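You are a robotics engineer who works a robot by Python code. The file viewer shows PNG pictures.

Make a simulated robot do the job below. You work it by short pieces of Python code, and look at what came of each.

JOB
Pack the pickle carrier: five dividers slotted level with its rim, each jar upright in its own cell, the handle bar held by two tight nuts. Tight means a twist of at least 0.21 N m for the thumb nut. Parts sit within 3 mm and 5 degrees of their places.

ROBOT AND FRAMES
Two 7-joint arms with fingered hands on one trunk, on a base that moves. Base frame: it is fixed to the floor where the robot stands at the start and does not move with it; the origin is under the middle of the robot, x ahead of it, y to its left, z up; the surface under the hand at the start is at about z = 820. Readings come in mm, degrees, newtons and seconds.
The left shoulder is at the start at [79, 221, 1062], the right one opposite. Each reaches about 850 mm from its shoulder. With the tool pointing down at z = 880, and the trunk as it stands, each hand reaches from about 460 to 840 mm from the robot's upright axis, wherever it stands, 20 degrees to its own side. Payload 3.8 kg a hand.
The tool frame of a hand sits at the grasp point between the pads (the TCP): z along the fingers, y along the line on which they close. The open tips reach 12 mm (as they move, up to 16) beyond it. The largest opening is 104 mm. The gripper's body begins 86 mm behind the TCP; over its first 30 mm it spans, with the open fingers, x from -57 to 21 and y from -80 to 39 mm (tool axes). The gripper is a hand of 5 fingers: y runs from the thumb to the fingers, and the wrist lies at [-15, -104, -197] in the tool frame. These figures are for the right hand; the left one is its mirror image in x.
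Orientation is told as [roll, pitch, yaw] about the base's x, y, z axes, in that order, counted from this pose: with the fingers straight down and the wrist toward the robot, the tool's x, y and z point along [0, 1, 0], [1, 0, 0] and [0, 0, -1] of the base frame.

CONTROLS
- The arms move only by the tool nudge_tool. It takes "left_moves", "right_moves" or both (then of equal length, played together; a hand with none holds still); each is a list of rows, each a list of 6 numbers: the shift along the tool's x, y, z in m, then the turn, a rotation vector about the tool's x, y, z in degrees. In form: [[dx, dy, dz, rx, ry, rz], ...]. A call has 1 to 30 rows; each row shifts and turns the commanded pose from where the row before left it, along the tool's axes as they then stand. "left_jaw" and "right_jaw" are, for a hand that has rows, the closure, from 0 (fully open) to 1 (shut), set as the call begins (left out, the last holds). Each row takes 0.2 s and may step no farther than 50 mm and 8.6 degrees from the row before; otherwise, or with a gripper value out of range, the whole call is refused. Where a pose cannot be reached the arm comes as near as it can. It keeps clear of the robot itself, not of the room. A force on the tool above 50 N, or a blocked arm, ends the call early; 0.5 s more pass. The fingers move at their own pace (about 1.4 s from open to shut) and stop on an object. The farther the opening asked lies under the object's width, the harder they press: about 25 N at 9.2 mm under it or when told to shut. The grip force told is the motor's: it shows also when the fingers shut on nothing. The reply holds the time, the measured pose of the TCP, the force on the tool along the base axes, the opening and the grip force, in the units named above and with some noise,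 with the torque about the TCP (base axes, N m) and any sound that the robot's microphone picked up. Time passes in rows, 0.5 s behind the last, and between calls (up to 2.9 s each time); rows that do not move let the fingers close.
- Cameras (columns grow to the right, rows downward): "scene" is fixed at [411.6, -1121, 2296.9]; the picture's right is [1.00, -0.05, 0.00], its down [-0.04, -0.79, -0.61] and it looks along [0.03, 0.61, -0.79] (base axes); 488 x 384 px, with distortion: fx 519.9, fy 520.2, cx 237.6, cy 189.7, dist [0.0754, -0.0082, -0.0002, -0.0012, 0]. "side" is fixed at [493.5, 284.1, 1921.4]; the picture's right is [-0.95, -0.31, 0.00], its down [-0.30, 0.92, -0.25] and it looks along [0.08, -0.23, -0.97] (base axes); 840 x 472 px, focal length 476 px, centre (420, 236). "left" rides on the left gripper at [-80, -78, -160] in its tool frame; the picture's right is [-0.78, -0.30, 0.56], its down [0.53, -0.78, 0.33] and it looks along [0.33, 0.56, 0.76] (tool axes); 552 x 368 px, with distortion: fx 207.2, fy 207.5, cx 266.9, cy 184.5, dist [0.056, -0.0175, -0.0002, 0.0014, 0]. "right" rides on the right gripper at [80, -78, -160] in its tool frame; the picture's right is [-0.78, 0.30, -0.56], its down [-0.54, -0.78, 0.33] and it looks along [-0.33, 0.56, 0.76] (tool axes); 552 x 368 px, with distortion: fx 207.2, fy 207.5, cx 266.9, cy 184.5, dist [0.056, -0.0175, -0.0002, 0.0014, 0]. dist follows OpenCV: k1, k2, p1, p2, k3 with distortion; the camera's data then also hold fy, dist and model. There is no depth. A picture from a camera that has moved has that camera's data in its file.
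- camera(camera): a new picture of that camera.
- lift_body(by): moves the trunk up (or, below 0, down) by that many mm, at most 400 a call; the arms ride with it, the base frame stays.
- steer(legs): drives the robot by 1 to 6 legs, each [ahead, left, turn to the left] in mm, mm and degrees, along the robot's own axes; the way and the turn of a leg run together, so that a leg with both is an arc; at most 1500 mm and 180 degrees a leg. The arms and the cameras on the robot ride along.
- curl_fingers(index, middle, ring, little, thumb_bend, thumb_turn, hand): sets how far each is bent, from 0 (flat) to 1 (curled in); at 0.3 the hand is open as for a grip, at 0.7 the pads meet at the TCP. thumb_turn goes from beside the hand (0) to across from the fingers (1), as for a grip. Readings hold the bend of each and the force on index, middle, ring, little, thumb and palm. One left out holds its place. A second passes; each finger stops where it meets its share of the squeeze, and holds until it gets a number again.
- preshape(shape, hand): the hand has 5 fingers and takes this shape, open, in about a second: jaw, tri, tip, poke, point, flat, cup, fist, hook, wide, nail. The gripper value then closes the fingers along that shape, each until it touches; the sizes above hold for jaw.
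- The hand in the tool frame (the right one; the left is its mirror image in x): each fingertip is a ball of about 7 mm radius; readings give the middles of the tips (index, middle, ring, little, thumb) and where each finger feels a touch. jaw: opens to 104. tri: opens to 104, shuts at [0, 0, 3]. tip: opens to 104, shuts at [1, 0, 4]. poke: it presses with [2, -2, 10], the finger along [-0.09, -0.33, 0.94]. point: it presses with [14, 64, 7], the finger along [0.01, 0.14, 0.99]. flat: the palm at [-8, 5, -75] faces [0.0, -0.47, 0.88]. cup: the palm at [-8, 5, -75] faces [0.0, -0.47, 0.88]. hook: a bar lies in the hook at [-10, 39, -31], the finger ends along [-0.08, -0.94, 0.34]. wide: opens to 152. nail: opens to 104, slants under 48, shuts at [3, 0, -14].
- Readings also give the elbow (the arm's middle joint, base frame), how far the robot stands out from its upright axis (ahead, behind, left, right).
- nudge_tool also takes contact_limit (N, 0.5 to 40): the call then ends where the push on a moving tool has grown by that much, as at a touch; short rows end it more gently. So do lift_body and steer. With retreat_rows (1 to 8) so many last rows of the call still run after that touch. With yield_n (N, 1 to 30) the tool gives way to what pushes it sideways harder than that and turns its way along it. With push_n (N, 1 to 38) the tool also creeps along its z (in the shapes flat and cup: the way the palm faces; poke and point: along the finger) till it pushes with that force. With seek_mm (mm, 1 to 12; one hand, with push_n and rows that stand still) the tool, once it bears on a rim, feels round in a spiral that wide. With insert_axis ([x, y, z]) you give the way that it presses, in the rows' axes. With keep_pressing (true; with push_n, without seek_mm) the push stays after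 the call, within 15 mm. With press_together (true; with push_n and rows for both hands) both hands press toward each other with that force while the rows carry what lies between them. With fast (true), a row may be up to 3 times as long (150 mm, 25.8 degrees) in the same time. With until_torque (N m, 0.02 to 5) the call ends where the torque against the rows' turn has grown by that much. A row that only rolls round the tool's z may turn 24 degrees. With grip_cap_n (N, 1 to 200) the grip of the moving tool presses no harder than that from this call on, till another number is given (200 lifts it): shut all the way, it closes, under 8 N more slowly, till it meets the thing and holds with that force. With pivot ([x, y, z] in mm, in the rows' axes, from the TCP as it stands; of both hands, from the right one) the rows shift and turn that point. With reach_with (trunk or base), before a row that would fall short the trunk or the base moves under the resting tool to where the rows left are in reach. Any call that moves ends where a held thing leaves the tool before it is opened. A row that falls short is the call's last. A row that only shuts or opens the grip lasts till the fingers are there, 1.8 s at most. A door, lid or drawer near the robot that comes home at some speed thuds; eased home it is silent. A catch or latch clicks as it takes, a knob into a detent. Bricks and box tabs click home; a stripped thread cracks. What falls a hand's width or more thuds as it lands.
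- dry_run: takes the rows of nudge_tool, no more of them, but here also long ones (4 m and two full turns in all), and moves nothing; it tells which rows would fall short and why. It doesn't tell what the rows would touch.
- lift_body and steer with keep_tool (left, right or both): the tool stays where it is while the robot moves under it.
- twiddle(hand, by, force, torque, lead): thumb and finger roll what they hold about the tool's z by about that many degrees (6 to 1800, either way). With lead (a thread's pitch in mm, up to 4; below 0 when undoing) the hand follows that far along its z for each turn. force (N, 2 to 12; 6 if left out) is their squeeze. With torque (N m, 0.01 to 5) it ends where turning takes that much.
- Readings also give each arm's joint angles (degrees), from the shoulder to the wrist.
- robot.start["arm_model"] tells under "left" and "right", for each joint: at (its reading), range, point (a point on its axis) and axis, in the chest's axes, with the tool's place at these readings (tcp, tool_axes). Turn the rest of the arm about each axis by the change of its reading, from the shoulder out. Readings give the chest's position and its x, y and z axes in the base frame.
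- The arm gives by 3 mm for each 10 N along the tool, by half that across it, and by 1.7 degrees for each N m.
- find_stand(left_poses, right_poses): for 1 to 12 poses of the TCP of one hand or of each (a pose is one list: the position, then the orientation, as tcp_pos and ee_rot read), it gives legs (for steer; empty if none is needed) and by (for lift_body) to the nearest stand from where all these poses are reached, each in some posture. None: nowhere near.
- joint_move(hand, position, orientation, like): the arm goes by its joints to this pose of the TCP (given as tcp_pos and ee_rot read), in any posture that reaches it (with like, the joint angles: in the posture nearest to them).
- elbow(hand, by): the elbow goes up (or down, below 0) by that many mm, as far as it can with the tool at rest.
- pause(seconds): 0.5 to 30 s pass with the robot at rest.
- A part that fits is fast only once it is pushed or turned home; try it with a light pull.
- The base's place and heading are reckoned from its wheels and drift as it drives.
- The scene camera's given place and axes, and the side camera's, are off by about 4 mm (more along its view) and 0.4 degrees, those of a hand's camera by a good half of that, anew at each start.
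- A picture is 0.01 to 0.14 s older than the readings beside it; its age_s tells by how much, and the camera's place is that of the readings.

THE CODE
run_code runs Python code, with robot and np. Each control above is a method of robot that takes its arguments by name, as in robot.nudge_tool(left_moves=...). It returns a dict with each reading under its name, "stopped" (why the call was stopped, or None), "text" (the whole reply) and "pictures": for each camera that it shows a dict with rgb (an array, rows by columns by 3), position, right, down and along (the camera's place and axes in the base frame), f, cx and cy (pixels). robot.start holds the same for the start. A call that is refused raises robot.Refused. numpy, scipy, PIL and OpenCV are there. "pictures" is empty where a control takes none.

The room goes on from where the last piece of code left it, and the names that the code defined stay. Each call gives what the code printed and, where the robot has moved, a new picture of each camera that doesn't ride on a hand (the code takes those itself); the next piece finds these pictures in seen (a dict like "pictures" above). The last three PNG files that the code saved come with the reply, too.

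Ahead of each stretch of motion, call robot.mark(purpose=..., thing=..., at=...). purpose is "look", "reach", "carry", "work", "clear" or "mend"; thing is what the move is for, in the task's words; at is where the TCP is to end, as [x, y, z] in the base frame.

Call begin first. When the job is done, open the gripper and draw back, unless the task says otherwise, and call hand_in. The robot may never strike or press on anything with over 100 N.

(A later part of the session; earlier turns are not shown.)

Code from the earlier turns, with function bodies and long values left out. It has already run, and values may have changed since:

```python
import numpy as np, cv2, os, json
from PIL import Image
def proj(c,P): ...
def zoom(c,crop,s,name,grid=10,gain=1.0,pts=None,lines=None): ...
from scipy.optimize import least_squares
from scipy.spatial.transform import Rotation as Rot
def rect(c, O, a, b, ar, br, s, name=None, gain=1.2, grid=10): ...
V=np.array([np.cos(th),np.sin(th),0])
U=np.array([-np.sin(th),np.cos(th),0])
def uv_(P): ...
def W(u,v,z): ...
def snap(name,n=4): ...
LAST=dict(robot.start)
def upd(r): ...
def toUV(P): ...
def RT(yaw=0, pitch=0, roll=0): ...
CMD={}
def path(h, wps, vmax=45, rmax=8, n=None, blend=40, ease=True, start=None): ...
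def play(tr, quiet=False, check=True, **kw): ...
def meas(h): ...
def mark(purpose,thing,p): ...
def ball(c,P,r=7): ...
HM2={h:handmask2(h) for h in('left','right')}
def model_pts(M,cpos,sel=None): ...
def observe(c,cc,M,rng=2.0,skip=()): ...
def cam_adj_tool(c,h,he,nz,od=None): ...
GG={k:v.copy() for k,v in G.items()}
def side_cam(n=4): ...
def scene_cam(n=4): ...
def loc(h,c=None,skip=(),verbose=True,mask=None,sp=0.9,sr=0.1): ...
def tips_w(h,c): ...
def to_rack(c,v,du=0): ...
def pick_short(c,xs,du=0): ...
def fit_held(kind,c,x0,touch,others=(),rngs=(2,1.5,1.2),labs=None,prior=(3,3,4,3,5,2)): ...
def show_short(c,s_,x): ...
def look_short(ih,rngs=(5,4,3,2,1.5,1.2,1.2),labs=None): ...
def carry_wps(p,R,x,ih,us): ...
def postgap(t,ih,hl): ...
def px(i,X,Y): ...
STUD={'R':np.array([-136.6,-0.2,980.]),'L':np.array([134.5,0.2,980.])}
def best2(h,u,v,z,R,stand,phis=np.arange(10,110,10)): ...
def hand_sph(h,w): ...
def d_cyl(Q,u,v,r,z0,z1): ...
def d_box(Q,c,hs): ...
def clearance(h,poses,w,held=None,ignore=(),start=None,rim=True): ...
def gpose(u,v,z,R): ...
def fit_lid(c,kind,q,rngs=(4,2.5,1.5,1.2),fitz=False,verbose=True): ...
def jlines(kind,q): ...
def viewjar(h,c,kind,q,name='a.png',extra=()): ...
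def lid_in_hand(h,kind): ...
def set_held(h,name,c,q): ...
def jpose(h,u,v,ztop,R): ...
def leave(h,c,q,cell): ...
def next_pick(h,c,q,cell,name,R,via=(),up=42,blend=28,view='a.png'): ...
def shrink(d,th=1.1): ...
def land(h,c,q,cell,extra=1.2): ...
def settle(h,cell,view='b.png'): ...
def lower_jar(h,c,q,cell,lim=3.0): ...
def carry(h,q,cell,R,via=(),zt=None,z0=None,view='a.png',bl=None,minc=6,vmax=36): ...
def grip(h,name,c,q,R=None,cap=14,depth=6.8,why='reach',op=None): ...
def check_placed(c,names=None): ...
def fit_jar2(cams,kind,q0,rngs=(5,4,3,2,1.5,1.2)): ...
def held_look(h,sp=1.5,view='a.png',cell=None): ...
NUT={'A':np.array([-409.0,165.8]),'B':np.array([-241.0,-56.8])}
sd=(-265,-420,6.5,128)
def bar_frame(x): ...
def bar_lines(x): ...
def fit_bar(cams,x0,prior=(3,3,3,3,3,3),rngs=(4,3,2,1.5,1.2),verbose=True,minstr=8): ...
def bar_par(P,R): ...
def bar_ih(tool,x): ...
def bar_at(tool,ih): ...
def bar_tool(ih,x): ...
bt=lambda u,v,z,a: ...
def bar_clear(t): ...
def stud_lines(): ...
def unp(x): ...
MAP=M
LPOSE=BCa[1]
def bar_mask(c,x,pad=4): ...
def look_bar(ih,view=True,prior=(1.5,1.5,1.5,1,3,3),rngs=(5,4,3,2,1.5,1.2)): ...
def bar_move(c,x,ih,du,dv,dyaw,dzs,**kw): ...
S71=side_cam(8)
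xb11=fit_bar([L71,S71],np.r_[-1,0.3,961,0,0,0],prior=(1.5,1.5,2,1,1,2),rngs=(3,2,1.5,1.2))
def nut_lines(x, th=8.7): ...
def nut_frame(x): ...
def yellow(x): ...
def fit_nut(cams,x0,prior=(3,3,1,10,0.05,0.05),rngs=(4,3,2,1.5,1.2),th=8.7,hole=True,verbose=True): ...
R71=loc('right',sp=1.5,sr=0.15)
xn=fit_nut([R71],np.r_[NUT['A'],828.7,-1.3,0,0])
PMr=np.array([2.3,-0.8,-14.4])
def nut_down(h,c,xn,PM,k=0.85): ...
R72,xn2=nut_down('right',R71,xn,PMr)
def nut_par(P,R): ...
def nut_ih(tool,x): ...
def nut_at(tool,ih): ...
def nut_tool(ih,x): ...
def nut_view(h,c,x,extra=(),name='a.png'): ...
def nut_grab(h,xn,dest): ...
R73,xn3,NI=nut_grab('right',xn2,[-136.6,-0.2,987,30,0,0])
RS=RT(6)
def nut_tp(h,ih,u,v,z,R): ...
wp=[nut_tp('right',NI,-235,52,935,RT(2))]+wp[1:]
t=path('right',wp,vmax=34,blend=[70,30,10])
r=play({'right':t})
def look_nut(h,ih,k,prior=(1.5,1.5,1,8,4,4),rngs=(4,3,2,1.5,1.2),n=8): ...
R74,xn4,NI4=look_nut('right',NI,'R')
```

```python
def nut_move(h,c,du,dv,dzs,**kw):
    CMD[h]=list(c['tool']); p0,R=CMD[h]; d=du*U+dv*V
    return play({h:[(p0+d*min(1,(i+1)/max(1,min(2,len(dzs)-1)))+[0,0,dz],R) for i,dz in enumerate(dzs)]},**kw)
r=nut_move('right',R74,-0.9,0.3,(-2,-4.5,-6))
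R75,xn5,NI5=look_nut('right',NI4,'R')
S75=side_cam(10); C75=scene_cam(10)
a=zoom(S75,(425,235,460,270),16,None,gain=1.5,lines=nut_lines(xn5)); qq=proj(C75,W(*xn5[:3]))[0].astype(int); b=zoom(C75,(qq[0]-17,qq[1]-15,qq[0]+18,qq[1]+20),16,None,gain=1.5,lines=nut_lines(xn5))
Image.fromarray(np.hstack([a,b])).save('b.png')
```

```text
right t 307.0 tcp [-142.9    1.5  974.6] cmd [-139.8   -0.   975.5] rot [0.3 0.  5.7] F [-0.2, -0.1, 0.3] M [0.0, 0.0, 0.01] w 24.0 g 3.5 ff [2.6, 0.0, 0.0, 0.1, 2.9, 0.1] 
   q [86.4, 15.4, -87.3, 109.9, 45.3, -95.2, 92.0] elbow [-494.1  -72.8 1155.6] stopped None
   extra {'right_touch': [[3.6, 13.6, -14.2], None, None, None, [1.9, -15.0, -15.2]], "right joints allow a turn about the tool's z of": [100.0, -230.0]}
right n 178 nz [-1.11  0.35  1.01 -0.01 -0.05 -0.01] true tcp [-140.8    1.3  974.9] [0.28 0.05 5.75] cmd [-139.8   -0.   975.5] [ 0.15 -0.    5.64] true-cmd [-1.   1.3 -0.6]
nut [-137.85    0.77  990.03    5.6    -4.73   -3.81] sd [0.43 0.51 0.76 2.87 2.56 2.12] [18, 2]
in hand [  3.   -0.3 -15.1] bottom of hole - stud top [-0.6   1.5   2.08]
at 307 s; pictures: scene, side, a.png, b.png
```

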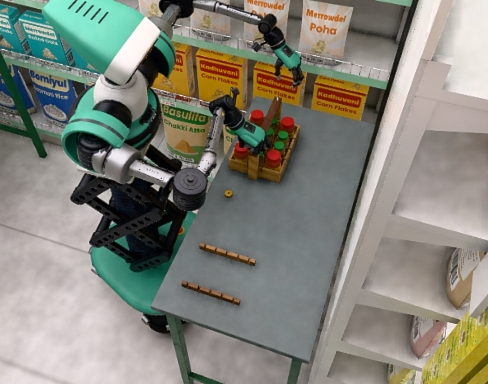

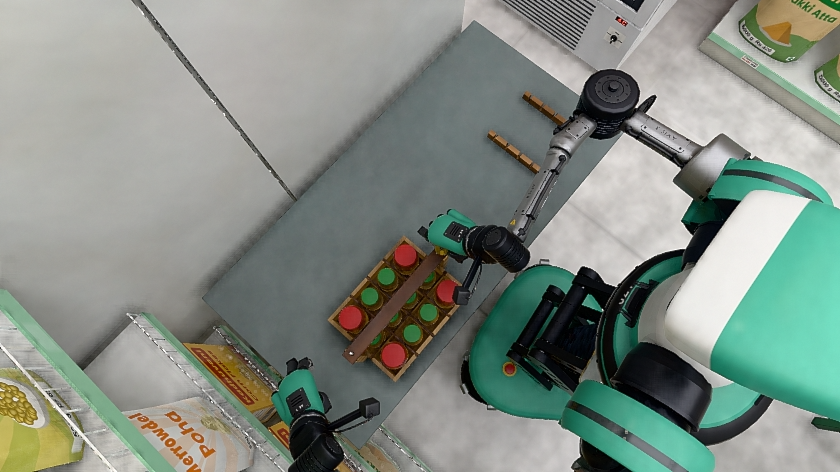

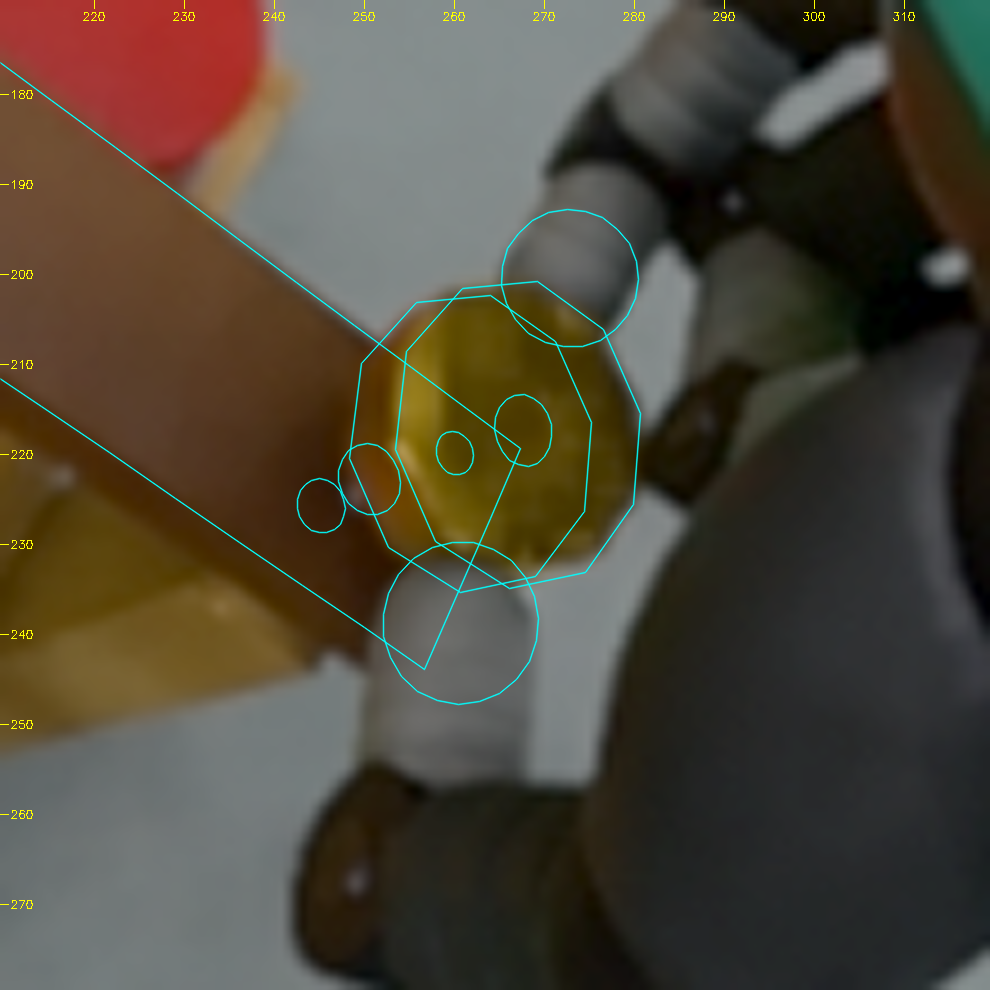

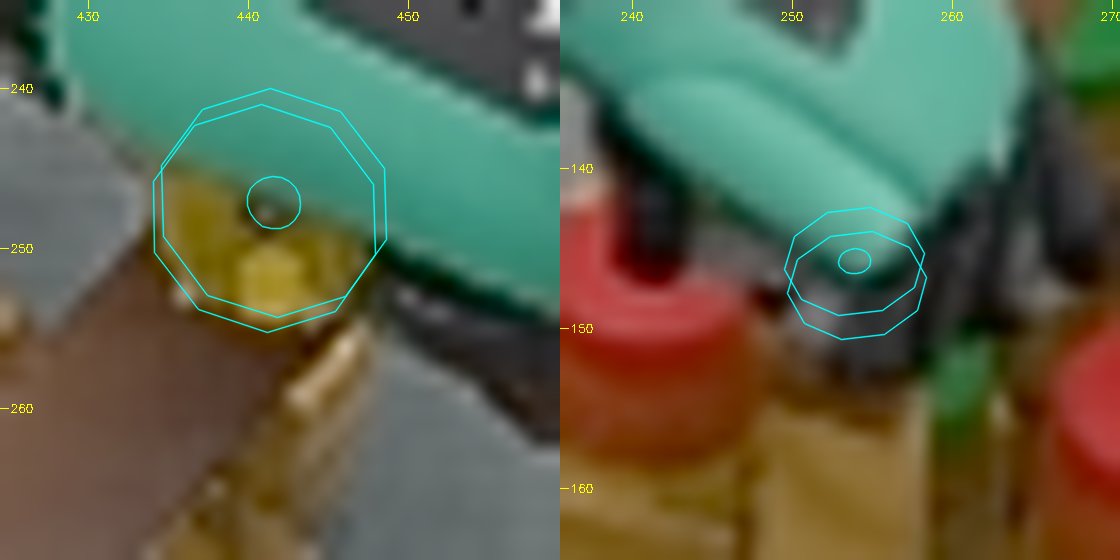

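```python
mark('work','thumb nut',nut_tp('right',NI5,-136.6,-0.2,969,RS)[0])
CMD['right']=list(R75['tool']); p0,R=CMD['right']; d=-0.6*V+0.2*U
r=play({'right':[(p0+d*0.7+[0,0,-0.5],R),(p0+d+[0,0,-1.5],R)]+[(p0+d+[0,0,-1.5],R)]*6},push_n=2); print(r['right_fingertips'][0],r['right_fingertips'][4]); print(r['text'][-600:])
R76,xn6,NI6=look_nut('right',NI5,'R',prior=(1.5,1.5,2,8,4,4))
S76=side_cam(10); zoom(S76,(425,235,460,270),16,'b.png',gain=1.5,lines=nut_lines(xn6))
```

```text
right t 308.9 tcp [-142.3    1.1  967.1] cmd [-141.6    0.7  966.2] rot [0.3 0.  5.7] F [-0.5, -0.3, 0.8] M [0.03, 0.0, 0.0] w 22.7 g 2.4 ff [2.7, 0.1, 0.1, 0.0, 3.3, 0.0] 
   q [85.7, 15.3, -88.0, 109.7, 44.4, -94.7, 92.3] elbow [-496.9  -73.6 1151.9] stopped None
   extra {'left_mean force': [0.05, -0.04, -0.22], 'right_mean force': [-0.14, 0.14, -0.51], 'right_touch': [[2.5, 14.0, -13.0], None, None, None, [2.5, -14.0, -15.2]], "right joints allow a turn about the tool's z of": [100.0, -230.0]}
[1.4, 18.8, -13.5] [2.0, -19.9, -15.8]
 [[1.4, 18.8, -13.5], [-9.6, -2.2, -52.7], [-24.7, -5.6, -60.1], [-37.3, -6.8, -67.1], [2.0, -19.9, -15.8]]
right_touch: [[2.5, 14.0, -13.0], -, -, -, [2.5, -14.0, -15.2]]
right_joint angles: [85.7, 15.3, -88.0, 109.7, 44.4, -94.7, 92.3]
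right_elbow: [314.1, -233.9, 1151.9]
right joints allow a turn about the tool's z of: [100.0, -230.0]
trunk travel left (down, up): [-275.0, 181.0]
robot x, y, heading: [79.8, 114.9, -16.1]
stands out: [549.0, 359.0, 570.0, 349.0]
chest position: [78.9, 114.9, 1203.7]
chest axes: [[0.957, -0.2765, -0.0881], [0.2775, 0.9607, -0.0001], [0.0846, -0.0243, 0.9961]]
right n 179 nz [-0.3   0.34  0.74 -0.02 -0.03 -0.01] true tcp [-140.4    0.8  967. ] [0.24 0.03 5.72] cmd [-141.6    0.7  966.2] [0.25 0.06 5.76] true-cmd [1.2 0.  0.8]
nut [-137.53    0.88  981.44    4.01   -5.3    -3.93] sd [0.52 0.68 1.1  3.23 1.97 1.96] [17, 8]
in hand [  2.9   0.4 -14.5] bottom of hole - stud top [-0.19  1.62 -6.51]
at 309 s; pictures: scene, side, a.png, b.png
```

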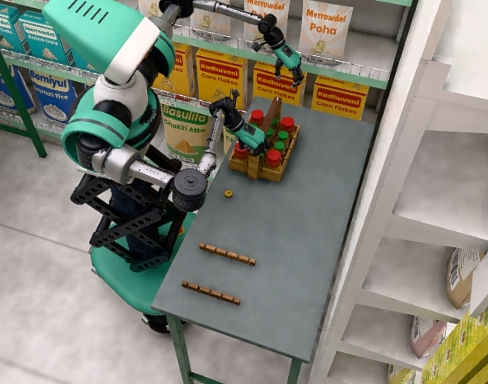

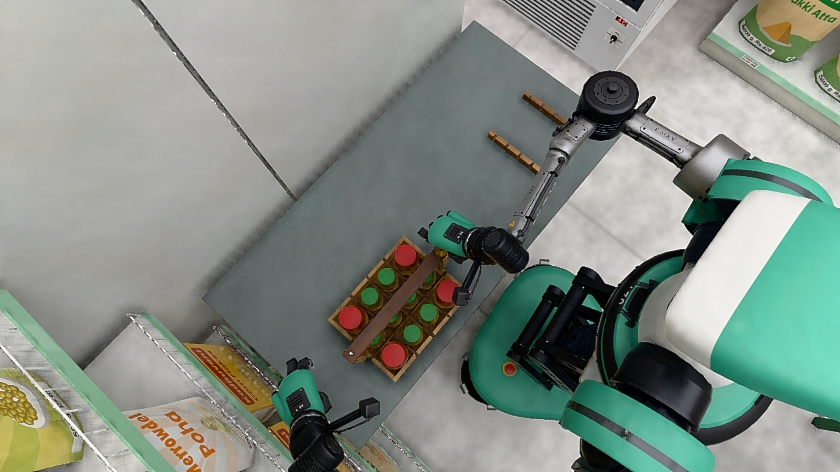

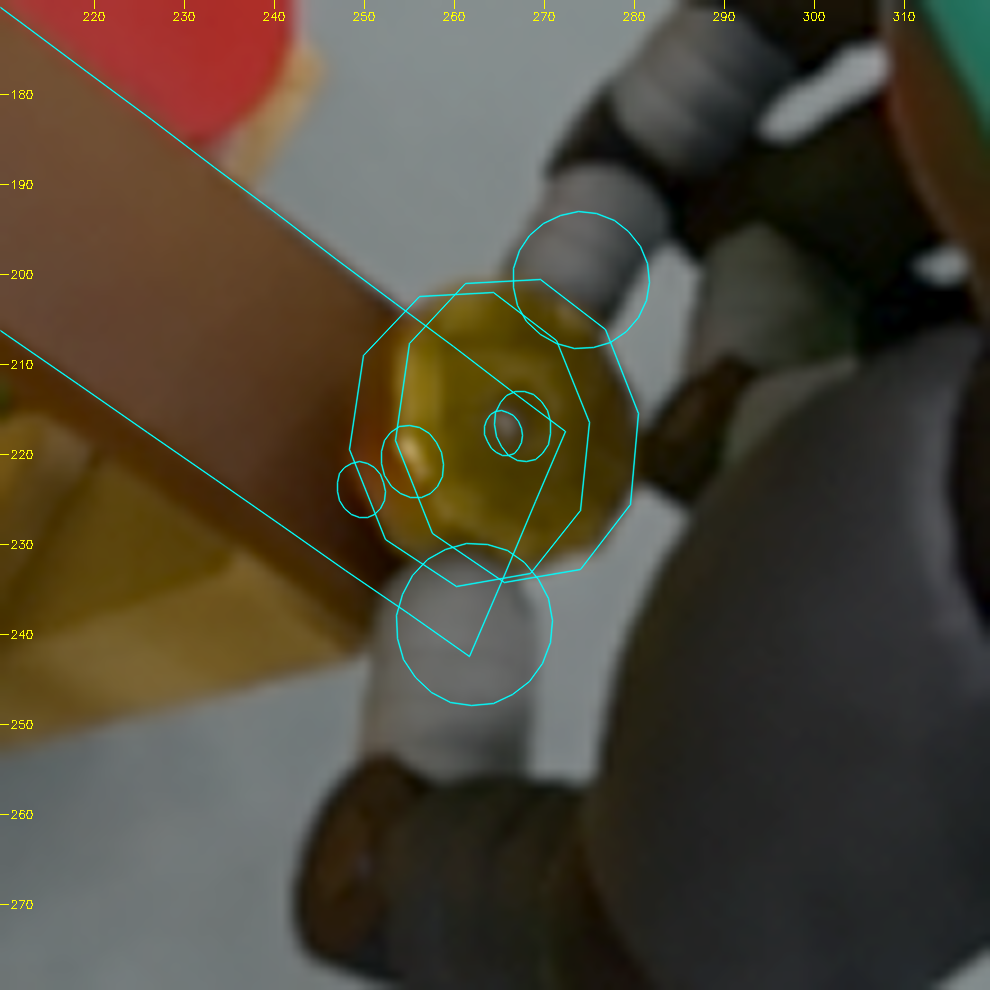

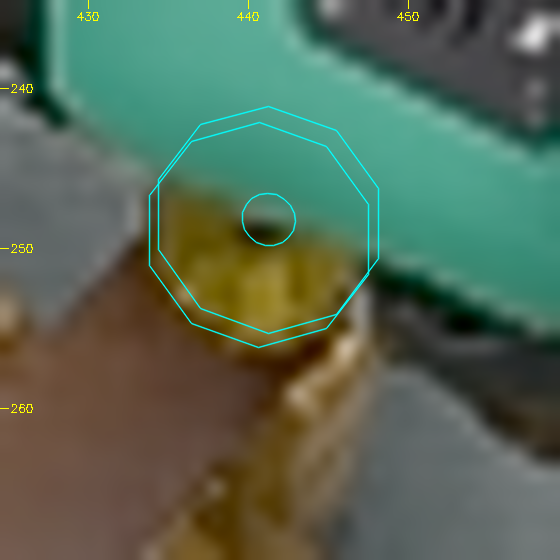

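```python
CMD['right']=list(R76['tool'])
r=play({'right':[CMD['right']]*5},push_n=2); print(r['right_fingertips'][0],r['right_fingertips'][4])
R77,xn7,NI7=look_nut('right',NI6,'R',prior=(1.0,1.0,2,8,4,4))
```

```text
right t 310.4 tcp [-142.3    0.2  964.9] cmd [-142.6   -0.1  963.2] rot [ 0.2 -0.1  5.7] F [-1.3, -0.2, 1.1] M [-0.01, -0.01, -0.03] w 22.8 g 3.2 ff [3.1, 0.0, 0.0, 0.1, 4.0, 0.0] 
   q [85.4, 15.4, -88.3, 109.8, 43.9, -94.5, 92.5] elbow [-498.1  -71.6 1151.8] stopped None
   extra {'left_mean force': [0.04, -0.02, -0.09], 'right_mean force': [-0.96, -0.09, 0.2], 'right_touch': [[2.7, 12.4, -13.1], None, None, None, [2.2, -14.1, -14.7]], "right joints allow a turn about the tool's z of": [100.0, -230.0]}
[1.4, 18.8, -13.5] [2.0, -19.9, -15.8]
right n 180 nz [ 0.17  0.79  0.46 -0.02 -0.06  0.11] true tcp [-140.7    0.4  963.8] [ 0.33 -0.07  5.72] cmd [-142.6   -0.1  963.2] [0.33 0.   5.64] true-cmd [2.  0.6 0.6]
nut [-138.16    0.39  978.7     4.53   -6.2    -5.  ] sd [0.51 0.62 1.07 4.28 1.94 2.33] [11, 8]
in hand [  2.6   0.2 -14.9] bottom of hole - stud top [-0.7   1.28 -9.22]
at 310 s; pictures: scene, side, a.png
```

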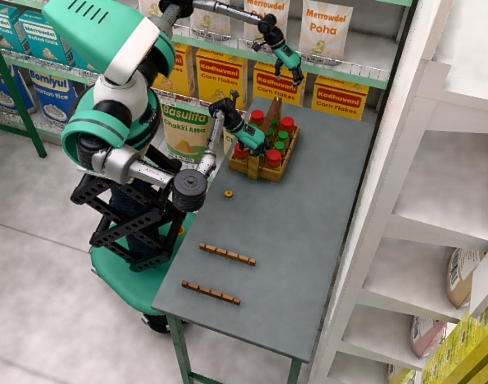

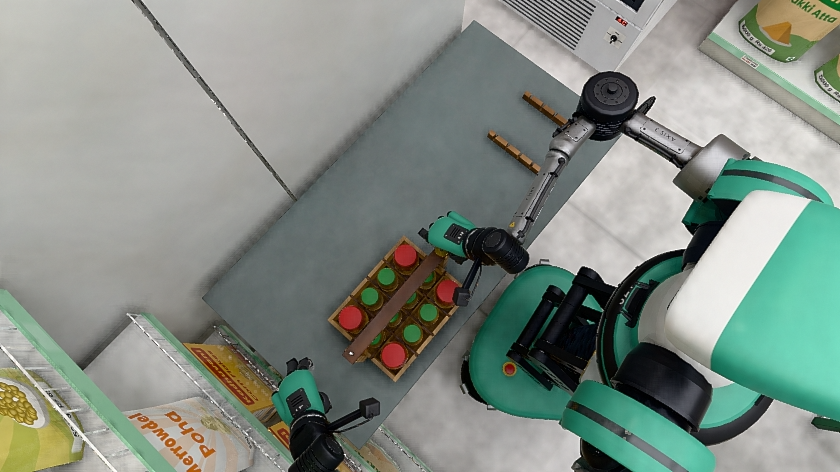

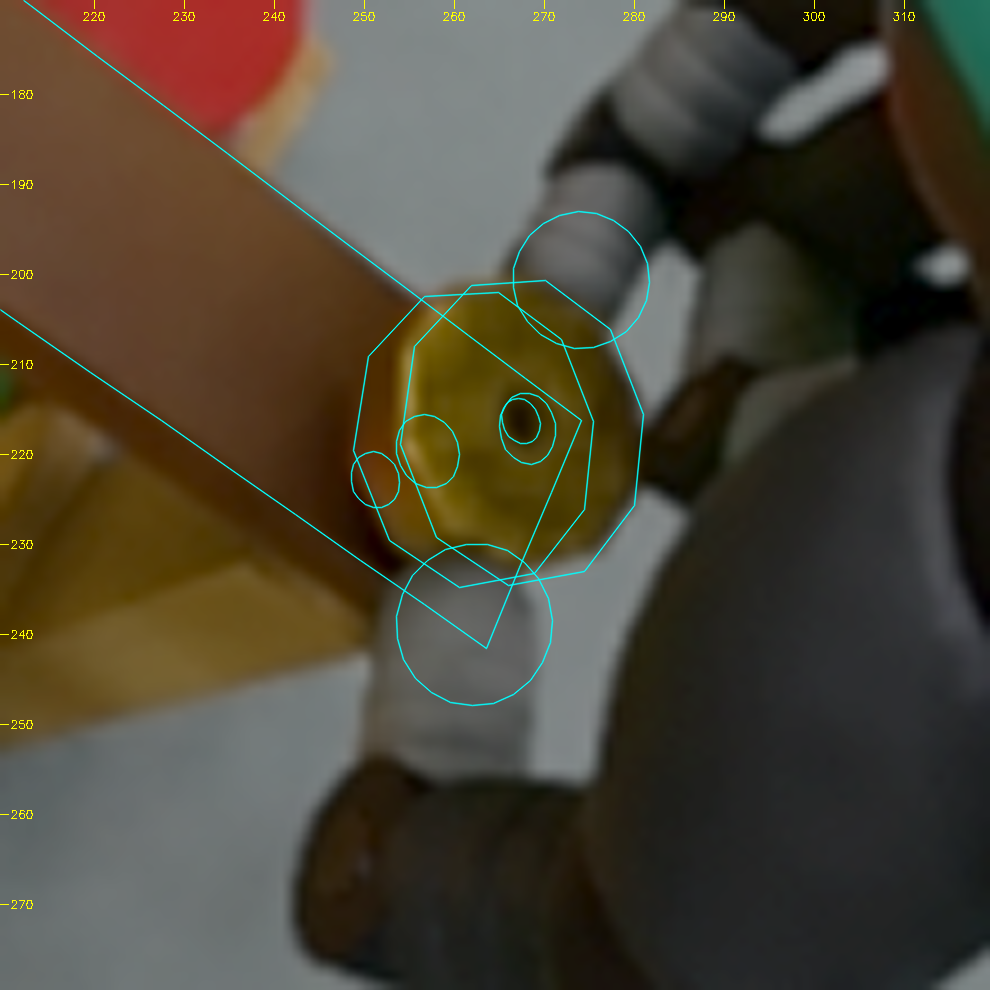

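```python
CMD['right']=list(R77['tool']); p0,R=CMD['right']; d=0.6*U-0.6*V
r=play({'right':[(p0+d*.5,R)]+[(p0+d,R)]*7},push_n=2.5); print(r['right_fingertips'][0],r['right_fingertips'][4])
R78,xn8,NI8=look_nut('right',NI7,'R',prior=(1.0,1.0,2,8,4,4))
```

```text
right t 312.5 tcp [-142.3    0.3  964.5] cmd [-142.6   -0.1  962.8] rot [0.3 0.  5.7] F [-0.5, -1.3, 1.6] M [0.06, 0.03, -0.03] w 23.2 g 4.7 ff [4.7, 0.1, 0.0, 0.1, 4.4, 0.1] 
   q [85.3, 15.4, -88.3, 109.7, 43.9, -94.5, 92.5] elbow [-498.1  -71.6 1151.8] stopped None
   extra {'left_mean force': [0.14, 0.06, -0.16], 'right_mean force': [-0.63, -0.92, 1.8], 'right_touch': [[3.2, 13.3, -13.9], None, None, None, [2.2, -13.4, -16.2]], "right joints allow a turn about the tool's z of": [100.0, -230.0]}
[3.4, 18.5, -14.5] [2.0, -19.9, -15.8]
right n 186 nz [ 0.23  0.93  0.43 -0.04 -0.06  0.09] true tcp [-140.6    0.4  963.4] [0.34 0.   5.68] cmd [-142.6   -0.1  962.8] [0.36 0.07 5.61] true-cmd [2.  0.5 0.6]
nut [-137.99    0.93  978.9     6.9    -5.6    -1.83] sd [0.53 0.69 1.06 3.95 1.91 2.23] [8, 8]
in hand [  2.6   0.8 -15.5] bottom of hole - stud top [-0.61  1.38 -9.06]
at 313 s; pictures: scene, side, a.png
```

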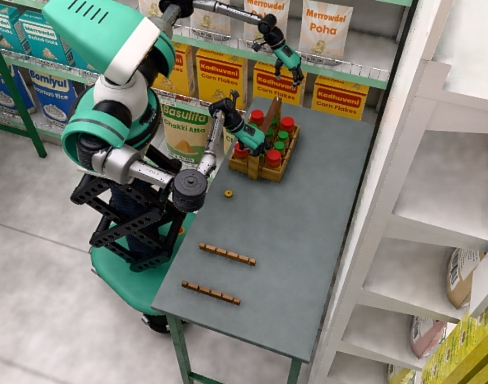

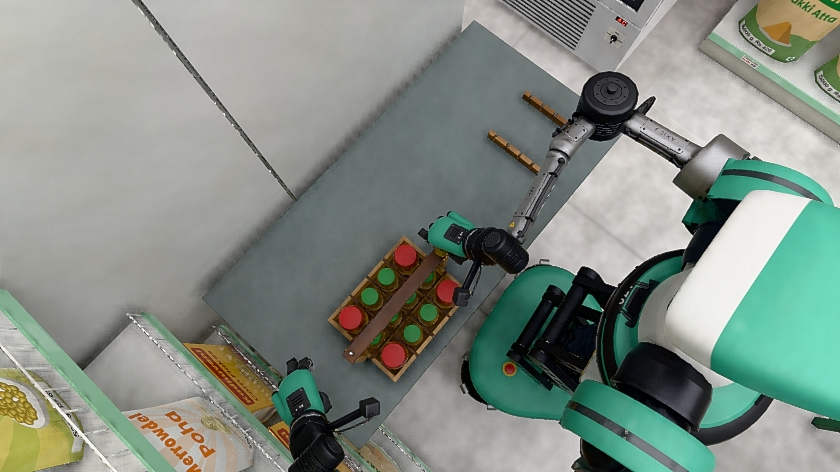

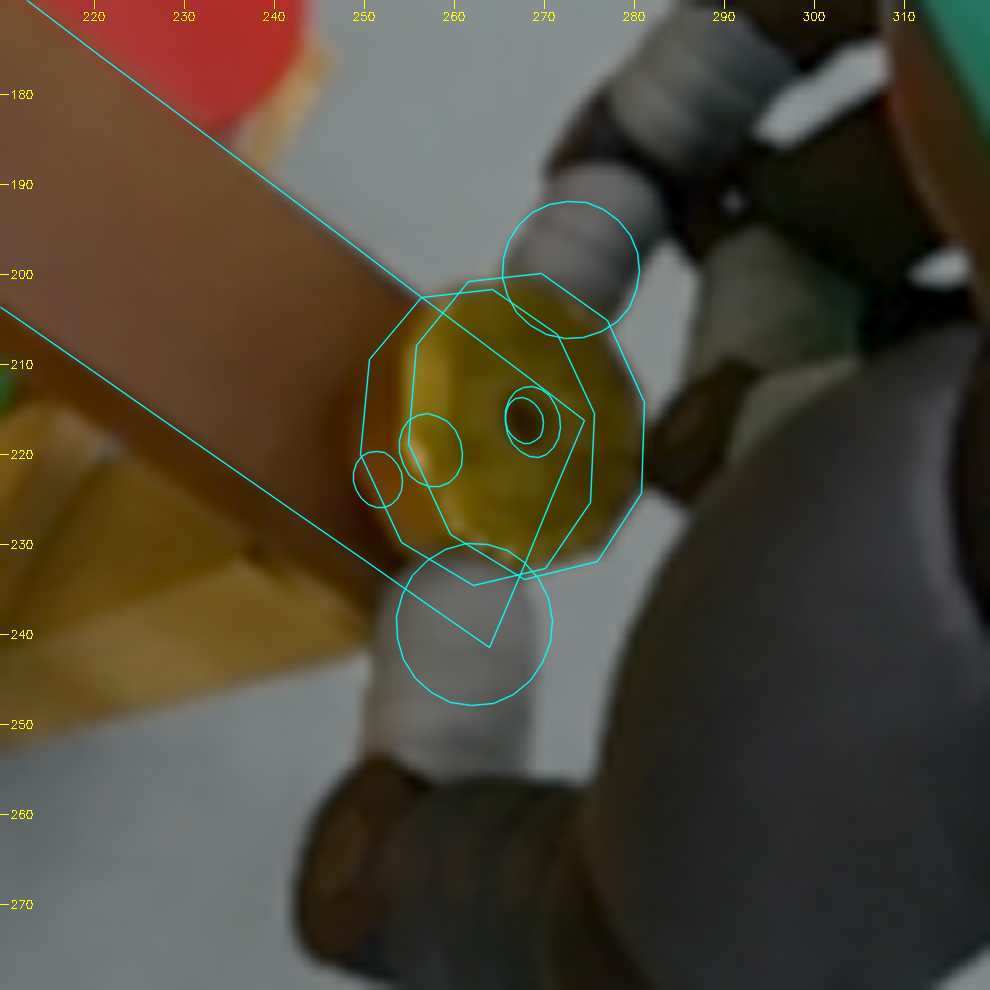

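```python
mark('work','thumb nut',CMD['right'][0]-[0,0,11])
r=upd(robot.twiddle(hand='right',by=360,lead=1.5,torque=0.28)); print(r['text'])
CMD['right']=list(meas('right'))
def look_on(h,k,z0,yaw0=0):
    raw=snap(h,8); c0=cam_adj_tool(raw,h,GG[h],np.zeros(6),GG['od']); c=loc(h,c=raw,mask=HM2[h]|bar_mask(c0,xb11),sp=1.5,sr=0.15)
    xs_=[fit_nut([c],np.r_[STUD[k][:2],z0,yaw0+y,0,0],prior=(.4,.4,3,15,1,1),hole=False,verbose=False) for y in(0,12,24)]
    x=xs_[0]; print('nut',np.round(xs_,1).tolist()); tp=toUV(tips_w(h,c)[[0,4]]); print('tips - nut top',np.round(tp-np.r_[STUD[k][:2],x[2]],1).tolist())
    a=zoom(c,(225,180,305,260),8,None,gain=1.6,lines=nut_lines(x)[:2]+stud_lines()); b=zoom(c,(225,180,305,260),8,None,gain=1.9); Image.fromarray(np.hstack([a,b])).save('a.png')
    return c,x
R79,xn9=look_on('right','R',979.5)
```

```text
t: 336.9
left_tcp_pos: [663.4, 394.4, 988.5]
left_ee_rot: [0.1, -0.4, -37.1]
left_wrist_force: [-0.1, 0.1, 0.3]
left_moment: [-0.01, 0.01, 0.0]
left_grip_width: 54.1
left_grip_force: 0.0
left_shape: tri
left_bend: [0.49, 0.49, 0.95, 0.96, 0.49, 1.0]
left_finger forces: [0.0, 0.0, 0.0, 0.1, 0.1, 0.0]
left_fingertips: [[-9.4, 33.5, 4.1], [8.5, 33.5, 4.1], [25.5, -6.4, -55.5], [35.7, -7.9, -61.6], [0.2, -34.4, 3.6]]
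left_joint angles: [30.2, 92.4, -29.0, 101.8, 99.4, -49.2, -13.6]
left_elbow: [284.2, 593.4, 1206.0]
right_tcp_pos: [517.2, 67.2, 961.7]
right_ee_rot: [0.2, 0.0, -16.8]
right_wrist_force: [0.5, 0.3, -0.7]
right_moment: [-0.04, -0.02, 0.0]
right_grip_width: 31.2
right_grip_force: 0.1
right_shape: nail
right_bend: [0.7, 0.93, 0.95, 0.96, 0.5, 1.0]
right_finger forces: [0.1, 0.0, 0.1, 0.0, 0.0, 0.0]
right_fingertips: [[6.7, 22.3, -13.4], [-9.0, -2.3, -47.6], [-25.0, -6.3, -55.3], [-35.7, -7.9, -61.6], [-3.0, -22.7, -14.5]]
right_joint angles: [85.1, 15.3, -88.5, 109.6, 43.6, -94.4, 92.6]
right_elbow: [314.4, -230.3, 1153.2]
trunk travel left (down, up): [-275.0, 181.0]
robot x, y, heading: [79.8, 114.8, -16.1]
stands out: [549.0, 359.0, 571.0, 349.0]
chest position: [79.0, 114.9, 1203.7]
chest axes: [[0.957, -0.2765, -0.0882], [0.2776, 0.9607, -0.0002], [0.0847, -0.0243, 0.9961]]
fingers rolled: 358.0
strokes: 12
right n 178 nz [-1.01  0.83  0.08  0.04  0.03  0.06] true tcp [-140.     0.2  961.4] [0.2  0.02 5.71] cmd [-141.5    1.2  961.4] [ 0.18 -0.02  5.68] true-cmd [ 1.5 -0.9 -0. ]
nut [[-136.4, -0.0, 979.2, -11.2, -0.1, -0.2], [-136.4, -0.0, 979.2, 23.3, -0.0, -0.2], [-136.4, -0.0, 979.2, 23.1, 0.0, -0.2]]
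tips - nut top [[5.4, 22.0, -4.4], [-8.7, -21.8, -3.3]]
at 337 s; pictures: scene, side, a.png
```

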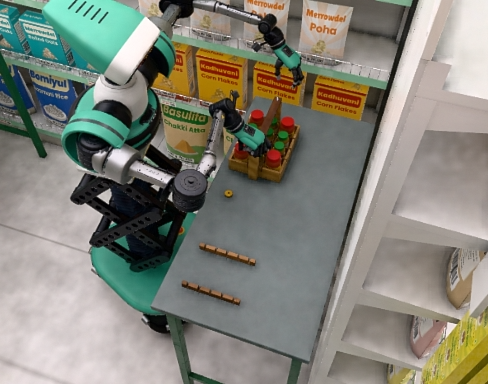

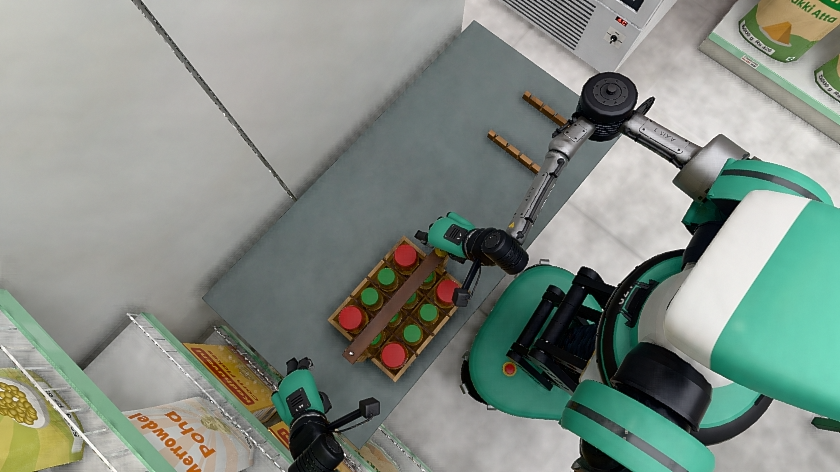

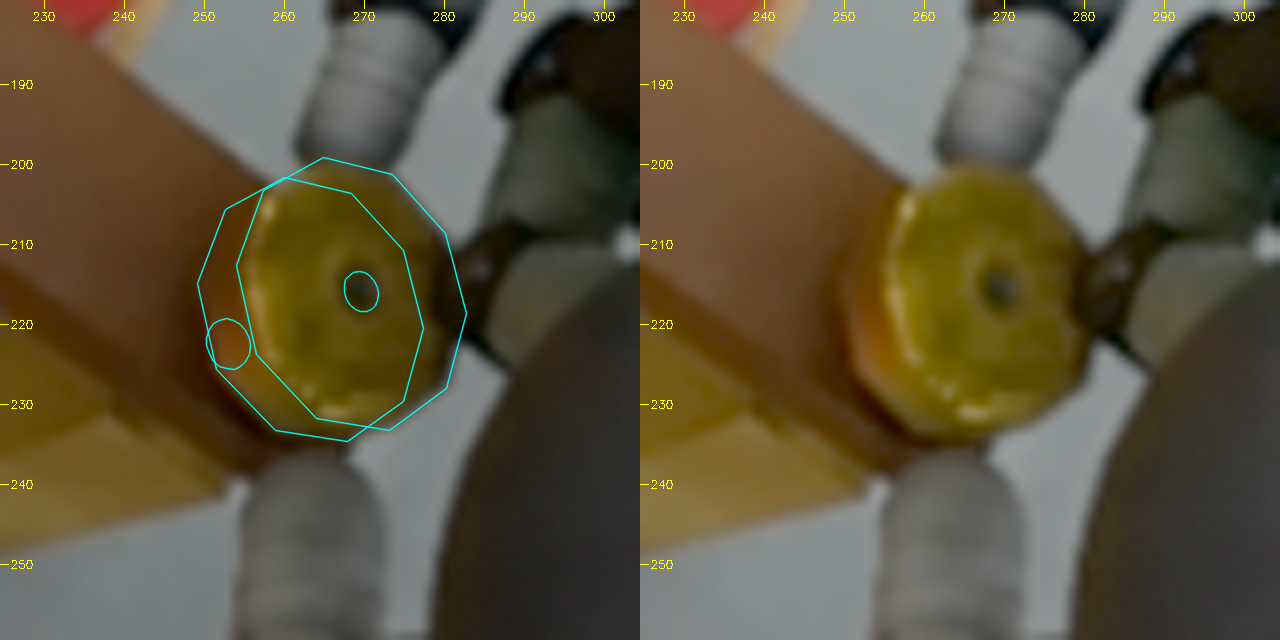

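```python
for c_,y in((R77,5),(R78,6),(R79,23)):
    print([np.round(fit_nut([c_],np.r_[STUD['R'][:2],z0,y,0,0],prior=(.2,.2,3,15,1,1),hole=False,verbose=False),2).tolist() for z0 in(979,981)])
ims=[rect(c_,W(0,0,980),-U,V,(112,162),(-25,25),10,None,gain=1.8) for c_ in(R78,R79)]
Image.fromarray(np.hstack(ims)).save('a.png')
```

```text
[[-136.56, -0.14, 980.51, 6.75, -0.15, -0.29], [-136.56, -0.14, 980.62, 8.59, -0.2, -0.26]]
[[-136.56, -0.14, 980.44, 7.57, -0.18, -0.36], [-136.55, -0.15, 980.51, 7.16, -0.23, -0.33]]
[[-136.54, -0.13, 979.28, 20.65, -0.0, -0.19], [-136.54, -0.14, 979.32, 20.43, -0.01, -0.15]]
at 337 s; pictures: a.png
```

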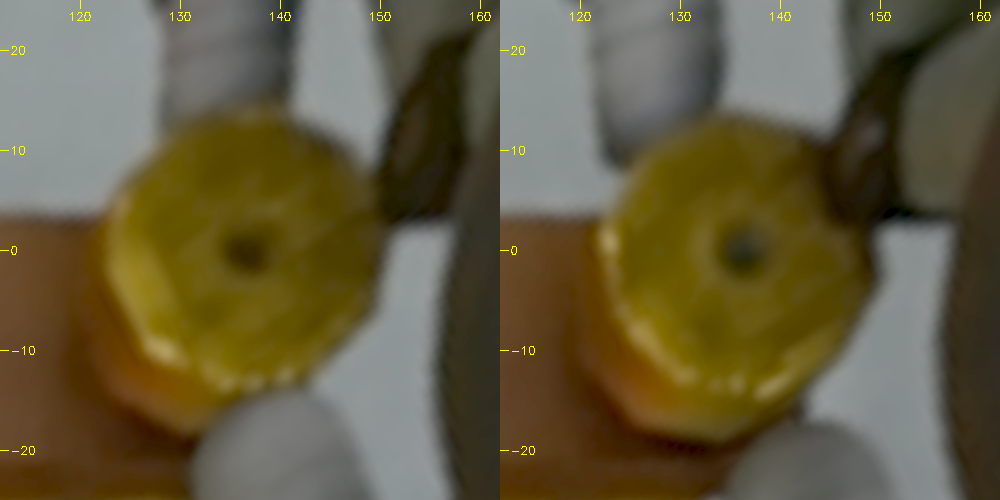

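```python
def tw(h,by,lead,torque=0.28,**kw):
    r=upd(robot.twiddle(hand=h,by=by,lead=lead,torque=torque,**kw)); CMD[h]=list(meas(h))
    print('t',r['t'],'stopped',r['stopped'],'w',r[h+'_grip_width'],'|',r['text'][r['text'].find('fingers rolled'):].replace('\n','; ')); return r
r=tw('right',1080,1.2)
R80,xn10=look_on('right','R',976)
```

```text
t 410.2 stopped it turns too hard, or the strokes slip, at about 0.10 N m w 44.4 | fingers rolled: 391.0; strokes: 12; stopped: it turns too hard, or the strokes slip, at about 0.10 N m
right n 209 nz [-0.54 -0.59  0.73 -0.03 -0.07  0.34] true tcp [-156.3   12.5  961.7] [ 0.56  0.14 26.18] cmd [-157.1   12.   960.8] [ 0.6   0.2  25.87] true-cmd [0.8 0.5 0.9]
nut [[-136.7, -0.2, 977.7, 12.8, 0.1, -0.3], [-136.6, -0.1, 977.7, 13.9, 0.2, -0.3], [-136.6, -0.1, 977.7, 14.3, 0.2, -0.3]]
tips - nut top [[-5.7, 38.8, -2.5], [-31.5, -13.8, -1.4]]
at 410 s; pictures: scene, side, a.png
```

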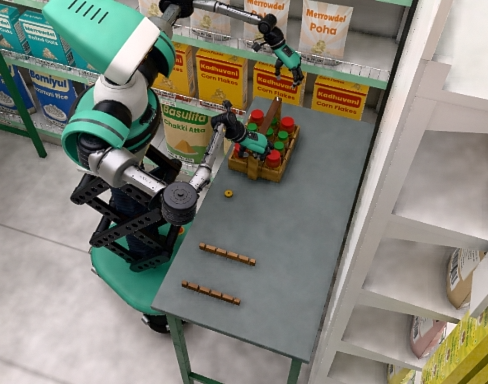

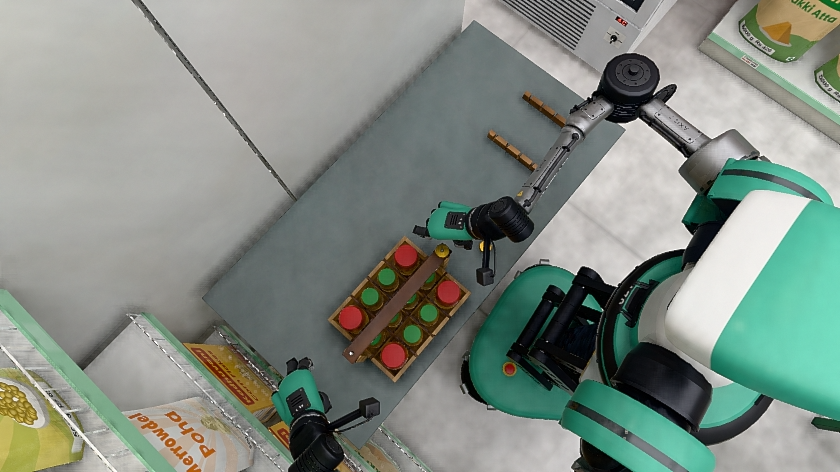

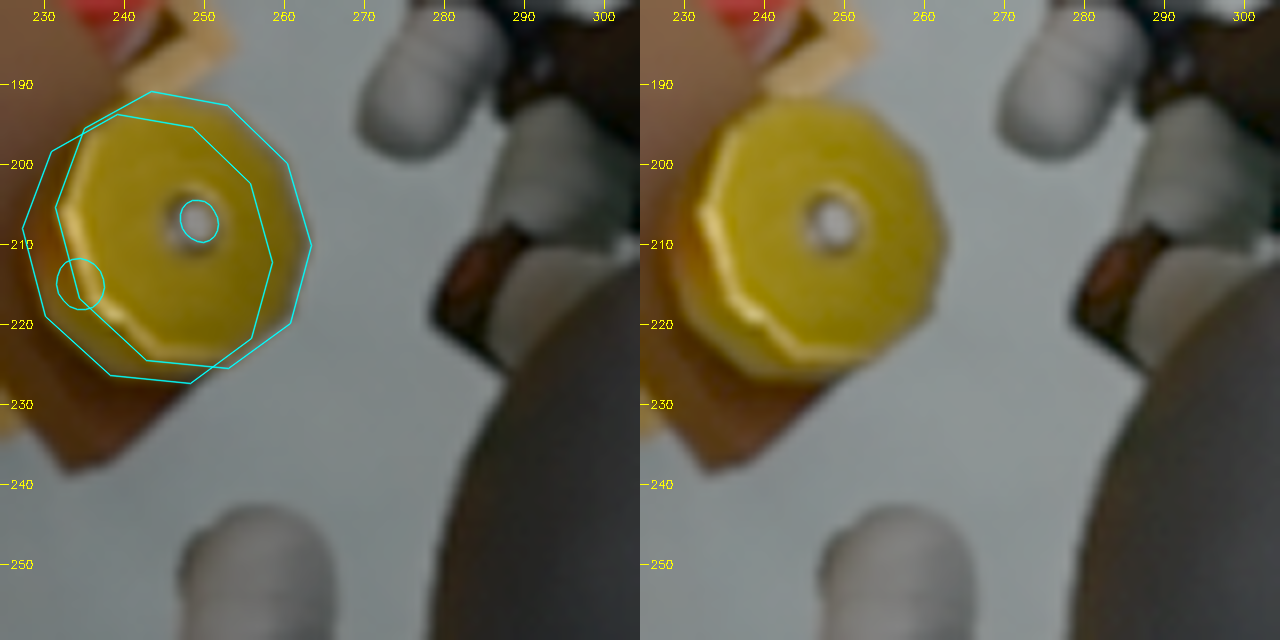

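```python
print(r['text'][r['text'].find('right_tcp_pos'):])
S80=side_cam(10); L80=loc('left',c=snap('left',6),mask=HM2['left']|bar_mask(dict(LPOSE),xb11,7),sp=1.5,sr=0.15); print('left cam vs ref',np.round(np.array(L80['position'])-LPOSE['position'],1))
d_=np.abs(S80['rgb'].astype(int)-S71['rgb'].astype(int)).max(2)
a=zoom(S80,(320,215,480,385),4,None,gain=1.4,lines=bar_lines(xb11)); b=cv2.resize(np.clip(d_[215:385,320:480]*4,0,255).astype(np.uint8),None,fx=4,fy=4,interpolation=cv2.INTER_NEAREST)
Image.fromarray(np.hstack([a,np.dstack([b]*3)])).save('b.png')
```

```text
right_tcp_pos: [521.6, 46.7, 961.5]
right_ee_rot: [0.7, 0.2, 3.3]
right_wrist_force: [0.6, -0.1, -1.0]
right_moment: [0.03, 0.02, -0.03]
right_grip_width: 44.4
right_grip_force: 0.1
right_shape: nail
right_bend: [0.61, 0.93, 0.95, 0.96, 0.4, 1.0]
right_finger forces: [0.0, 0.0, 0.0, 0.0, 0.0, 0.0]
right_fingertips: [[1.2, 29.5, -13.6], [-8.8, -4.0, -47.5], [-25.1, -7.2, -55.5], [-35.7, -7.9, -61.6], [1.2, -29.1, -14.6]]
right_joint angles: [85.5, 25.6, -88.1, 113.9, 46.7, -78.1, 72.1]
right_elbow: [292.1, -281.4, 1154.6]
trunk travel left (down, up): [-274.0, 182.0]
robot x, y, heading: [79.8, 114.9, -16.1]
stands out: [549.0, 359.0, 570.0, 371.0]
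chest position: [78.8, 114.7, 1203.9]
chest axes: [[0.957, -0.2765, -0.088], [0.2775, 0.9607, 0.0001], [0.0845, -0.0245, 0.9961]]
fingers rolled: 391.0
strokes: 12
stopped: it turns too hard, or the strokes slip, at about 0.10 N m
left n 140 nz [-1.61  0.4  -0.13 -0.03  0.12  0.27] true tcp [217.4   8.5 988.4] [  0.03  -0.26 -14.38] cmd [217.2   8.5 988.9] [  0.01  -0.32 -14.72] true-cmd [ 0.2 -0.1 -0.5]
left cam vs ref [-0.1 -0.7  0.2]
at 410 s; pictures: b.png
```

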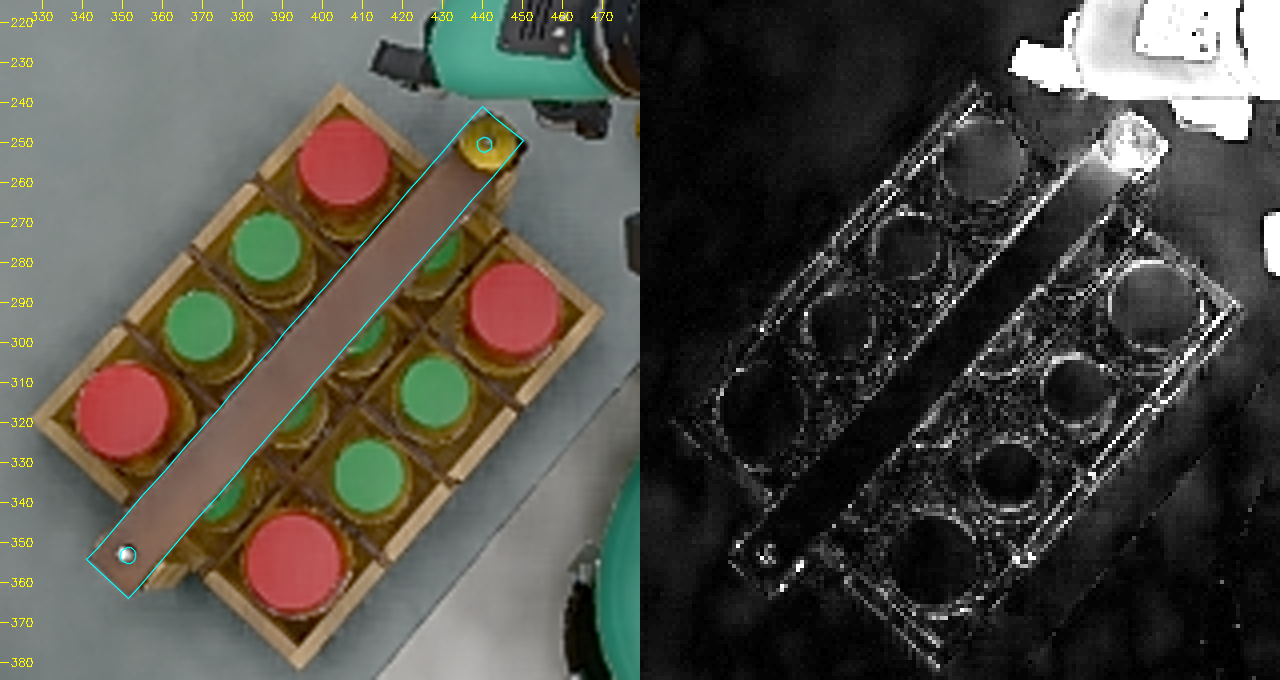

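```python
def fit_rigid(c):
    z=np.zeros(3); c0=W(-1,0,0)
    def mv(P,z): return (P-c0)@Rot.from_euler('z',z[2],degrees=True).as_matrix().T+c0+z[0]*U+z[1]*V
    cc=dict(c); cc['mask']=bar_mask(c,xb11,2)
    e,n,ok,ids=observe(cc,cc,MAP,1.5); P=model_pts(MAP,c['position'])[0][ok]
    def f(z): d=np.einsum('ij,ij->i',proj(c,mv(P,z))-e[ok],n[ok])/0.3; return np.sign(d)*np.sqrt(np.log1p(d*d))
    return least_squares(f,z).x,int(ok.sum())
za,zb=fit_rigid(S71),fit_rigid(S80); print(za,zb); dzc=zb[0]-za[0]; print('carrier moved',np.round(dzc,2))
def shift_world(dzc):
    # keep the carrier at its old map place: move all cameras the opposite way
    c0=W(-1,0,0); Rz=Rot.from_euler('z',-dzc[2],degrees=True).as_matrix(); T=lambda P:c0+Rz@(P-c0-dzc[0]*U-dzc[1]*V)
    cb=np.array([101,174,0.]); od=GG['od']; new=T(cb+[od[0],od[1],0])-cb; GG['od']=np.r_[new[:2],od[2]-dzc[2]]
    ps=np.array(S80['position']); GG['S']=GG['S']+np.r_[T(ps)-ps,0,0,-dzc[2]]
    return T
```

```text
(array([-0.02723334,  0.02235383,  0.0483518 ]), 322) (array([ 0.27586529, -0.87632457, -0.38352189]), 314)
carrier moved [ 0.3  -0.9  -0.43]
at 410 s; pictures: none, as the robot has not moved
```

```python
T_=shift_world(dzc); NUT['B']=toUV(T_(W(*NUT['B'],828)))[0][:2]; print(GG['od'],NUT['B']); print(fit_rigid(side_cam(8)))
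R81,xn11=look_on('right','R',977.7,6)
CMD['right']=list(R81['tool']); RS=RT(8); PMc=np.array([1.8,-0.3,-14.1])
tg=W(STUD['R'][0],STUD['R'][1],xn11[2]-4)-RS@PMc; print(uv_(tg),uv_(CMD['right'][0]))
t=path('right',[(tg,RS)],vmax=10,rmax=6); 
for T in t: tp=toUV(np.array(LAST['right_fingertips'])[[0,4]]@T[1].T+T[0]); print(np.round(np.hypot(*(tp[:,:2]-STUD['R'][:2]).T)-14.85-7,1),end=' ')
```

```text
[ 1.66235957 -3.1982124   0.4046984 ] [-241.71763098  -54.08843779]
(array([-0.02688233,  0.02942313,  0.04428192]), 307)
right n 216 nz [-1.55  0.64  0.79  0.02 -0.02 -0.01] true tcp [-156.3   12.8  961.6] [ 0.62  0.18 26.26] cmd [-157.1   12.   960.8] [ 0.6   0.2  25.87] true-cmd [0.8 0.8 0.8]
nut [[-136.6, -0.1, 978.0, 13.6, 0.2, -0.2], [-136.6, -0.1, 978.0, 14.0, 0.2, -0.2], [-136.6, -0.1, 978.0, 14.5, 0.2, -0.2]]
tips - nut top [[-5.7, 39.0, -2.9], [-31.6, -13.5, -1.7]]
[-138.3    0.3  959.9] [-156.3   12.8  961.6]
[16.3 10.1] [13.5  6.7] [10.7  5.6] [8.8 6.3] [8. 7.]
at 410 s; pictures: a.png
```

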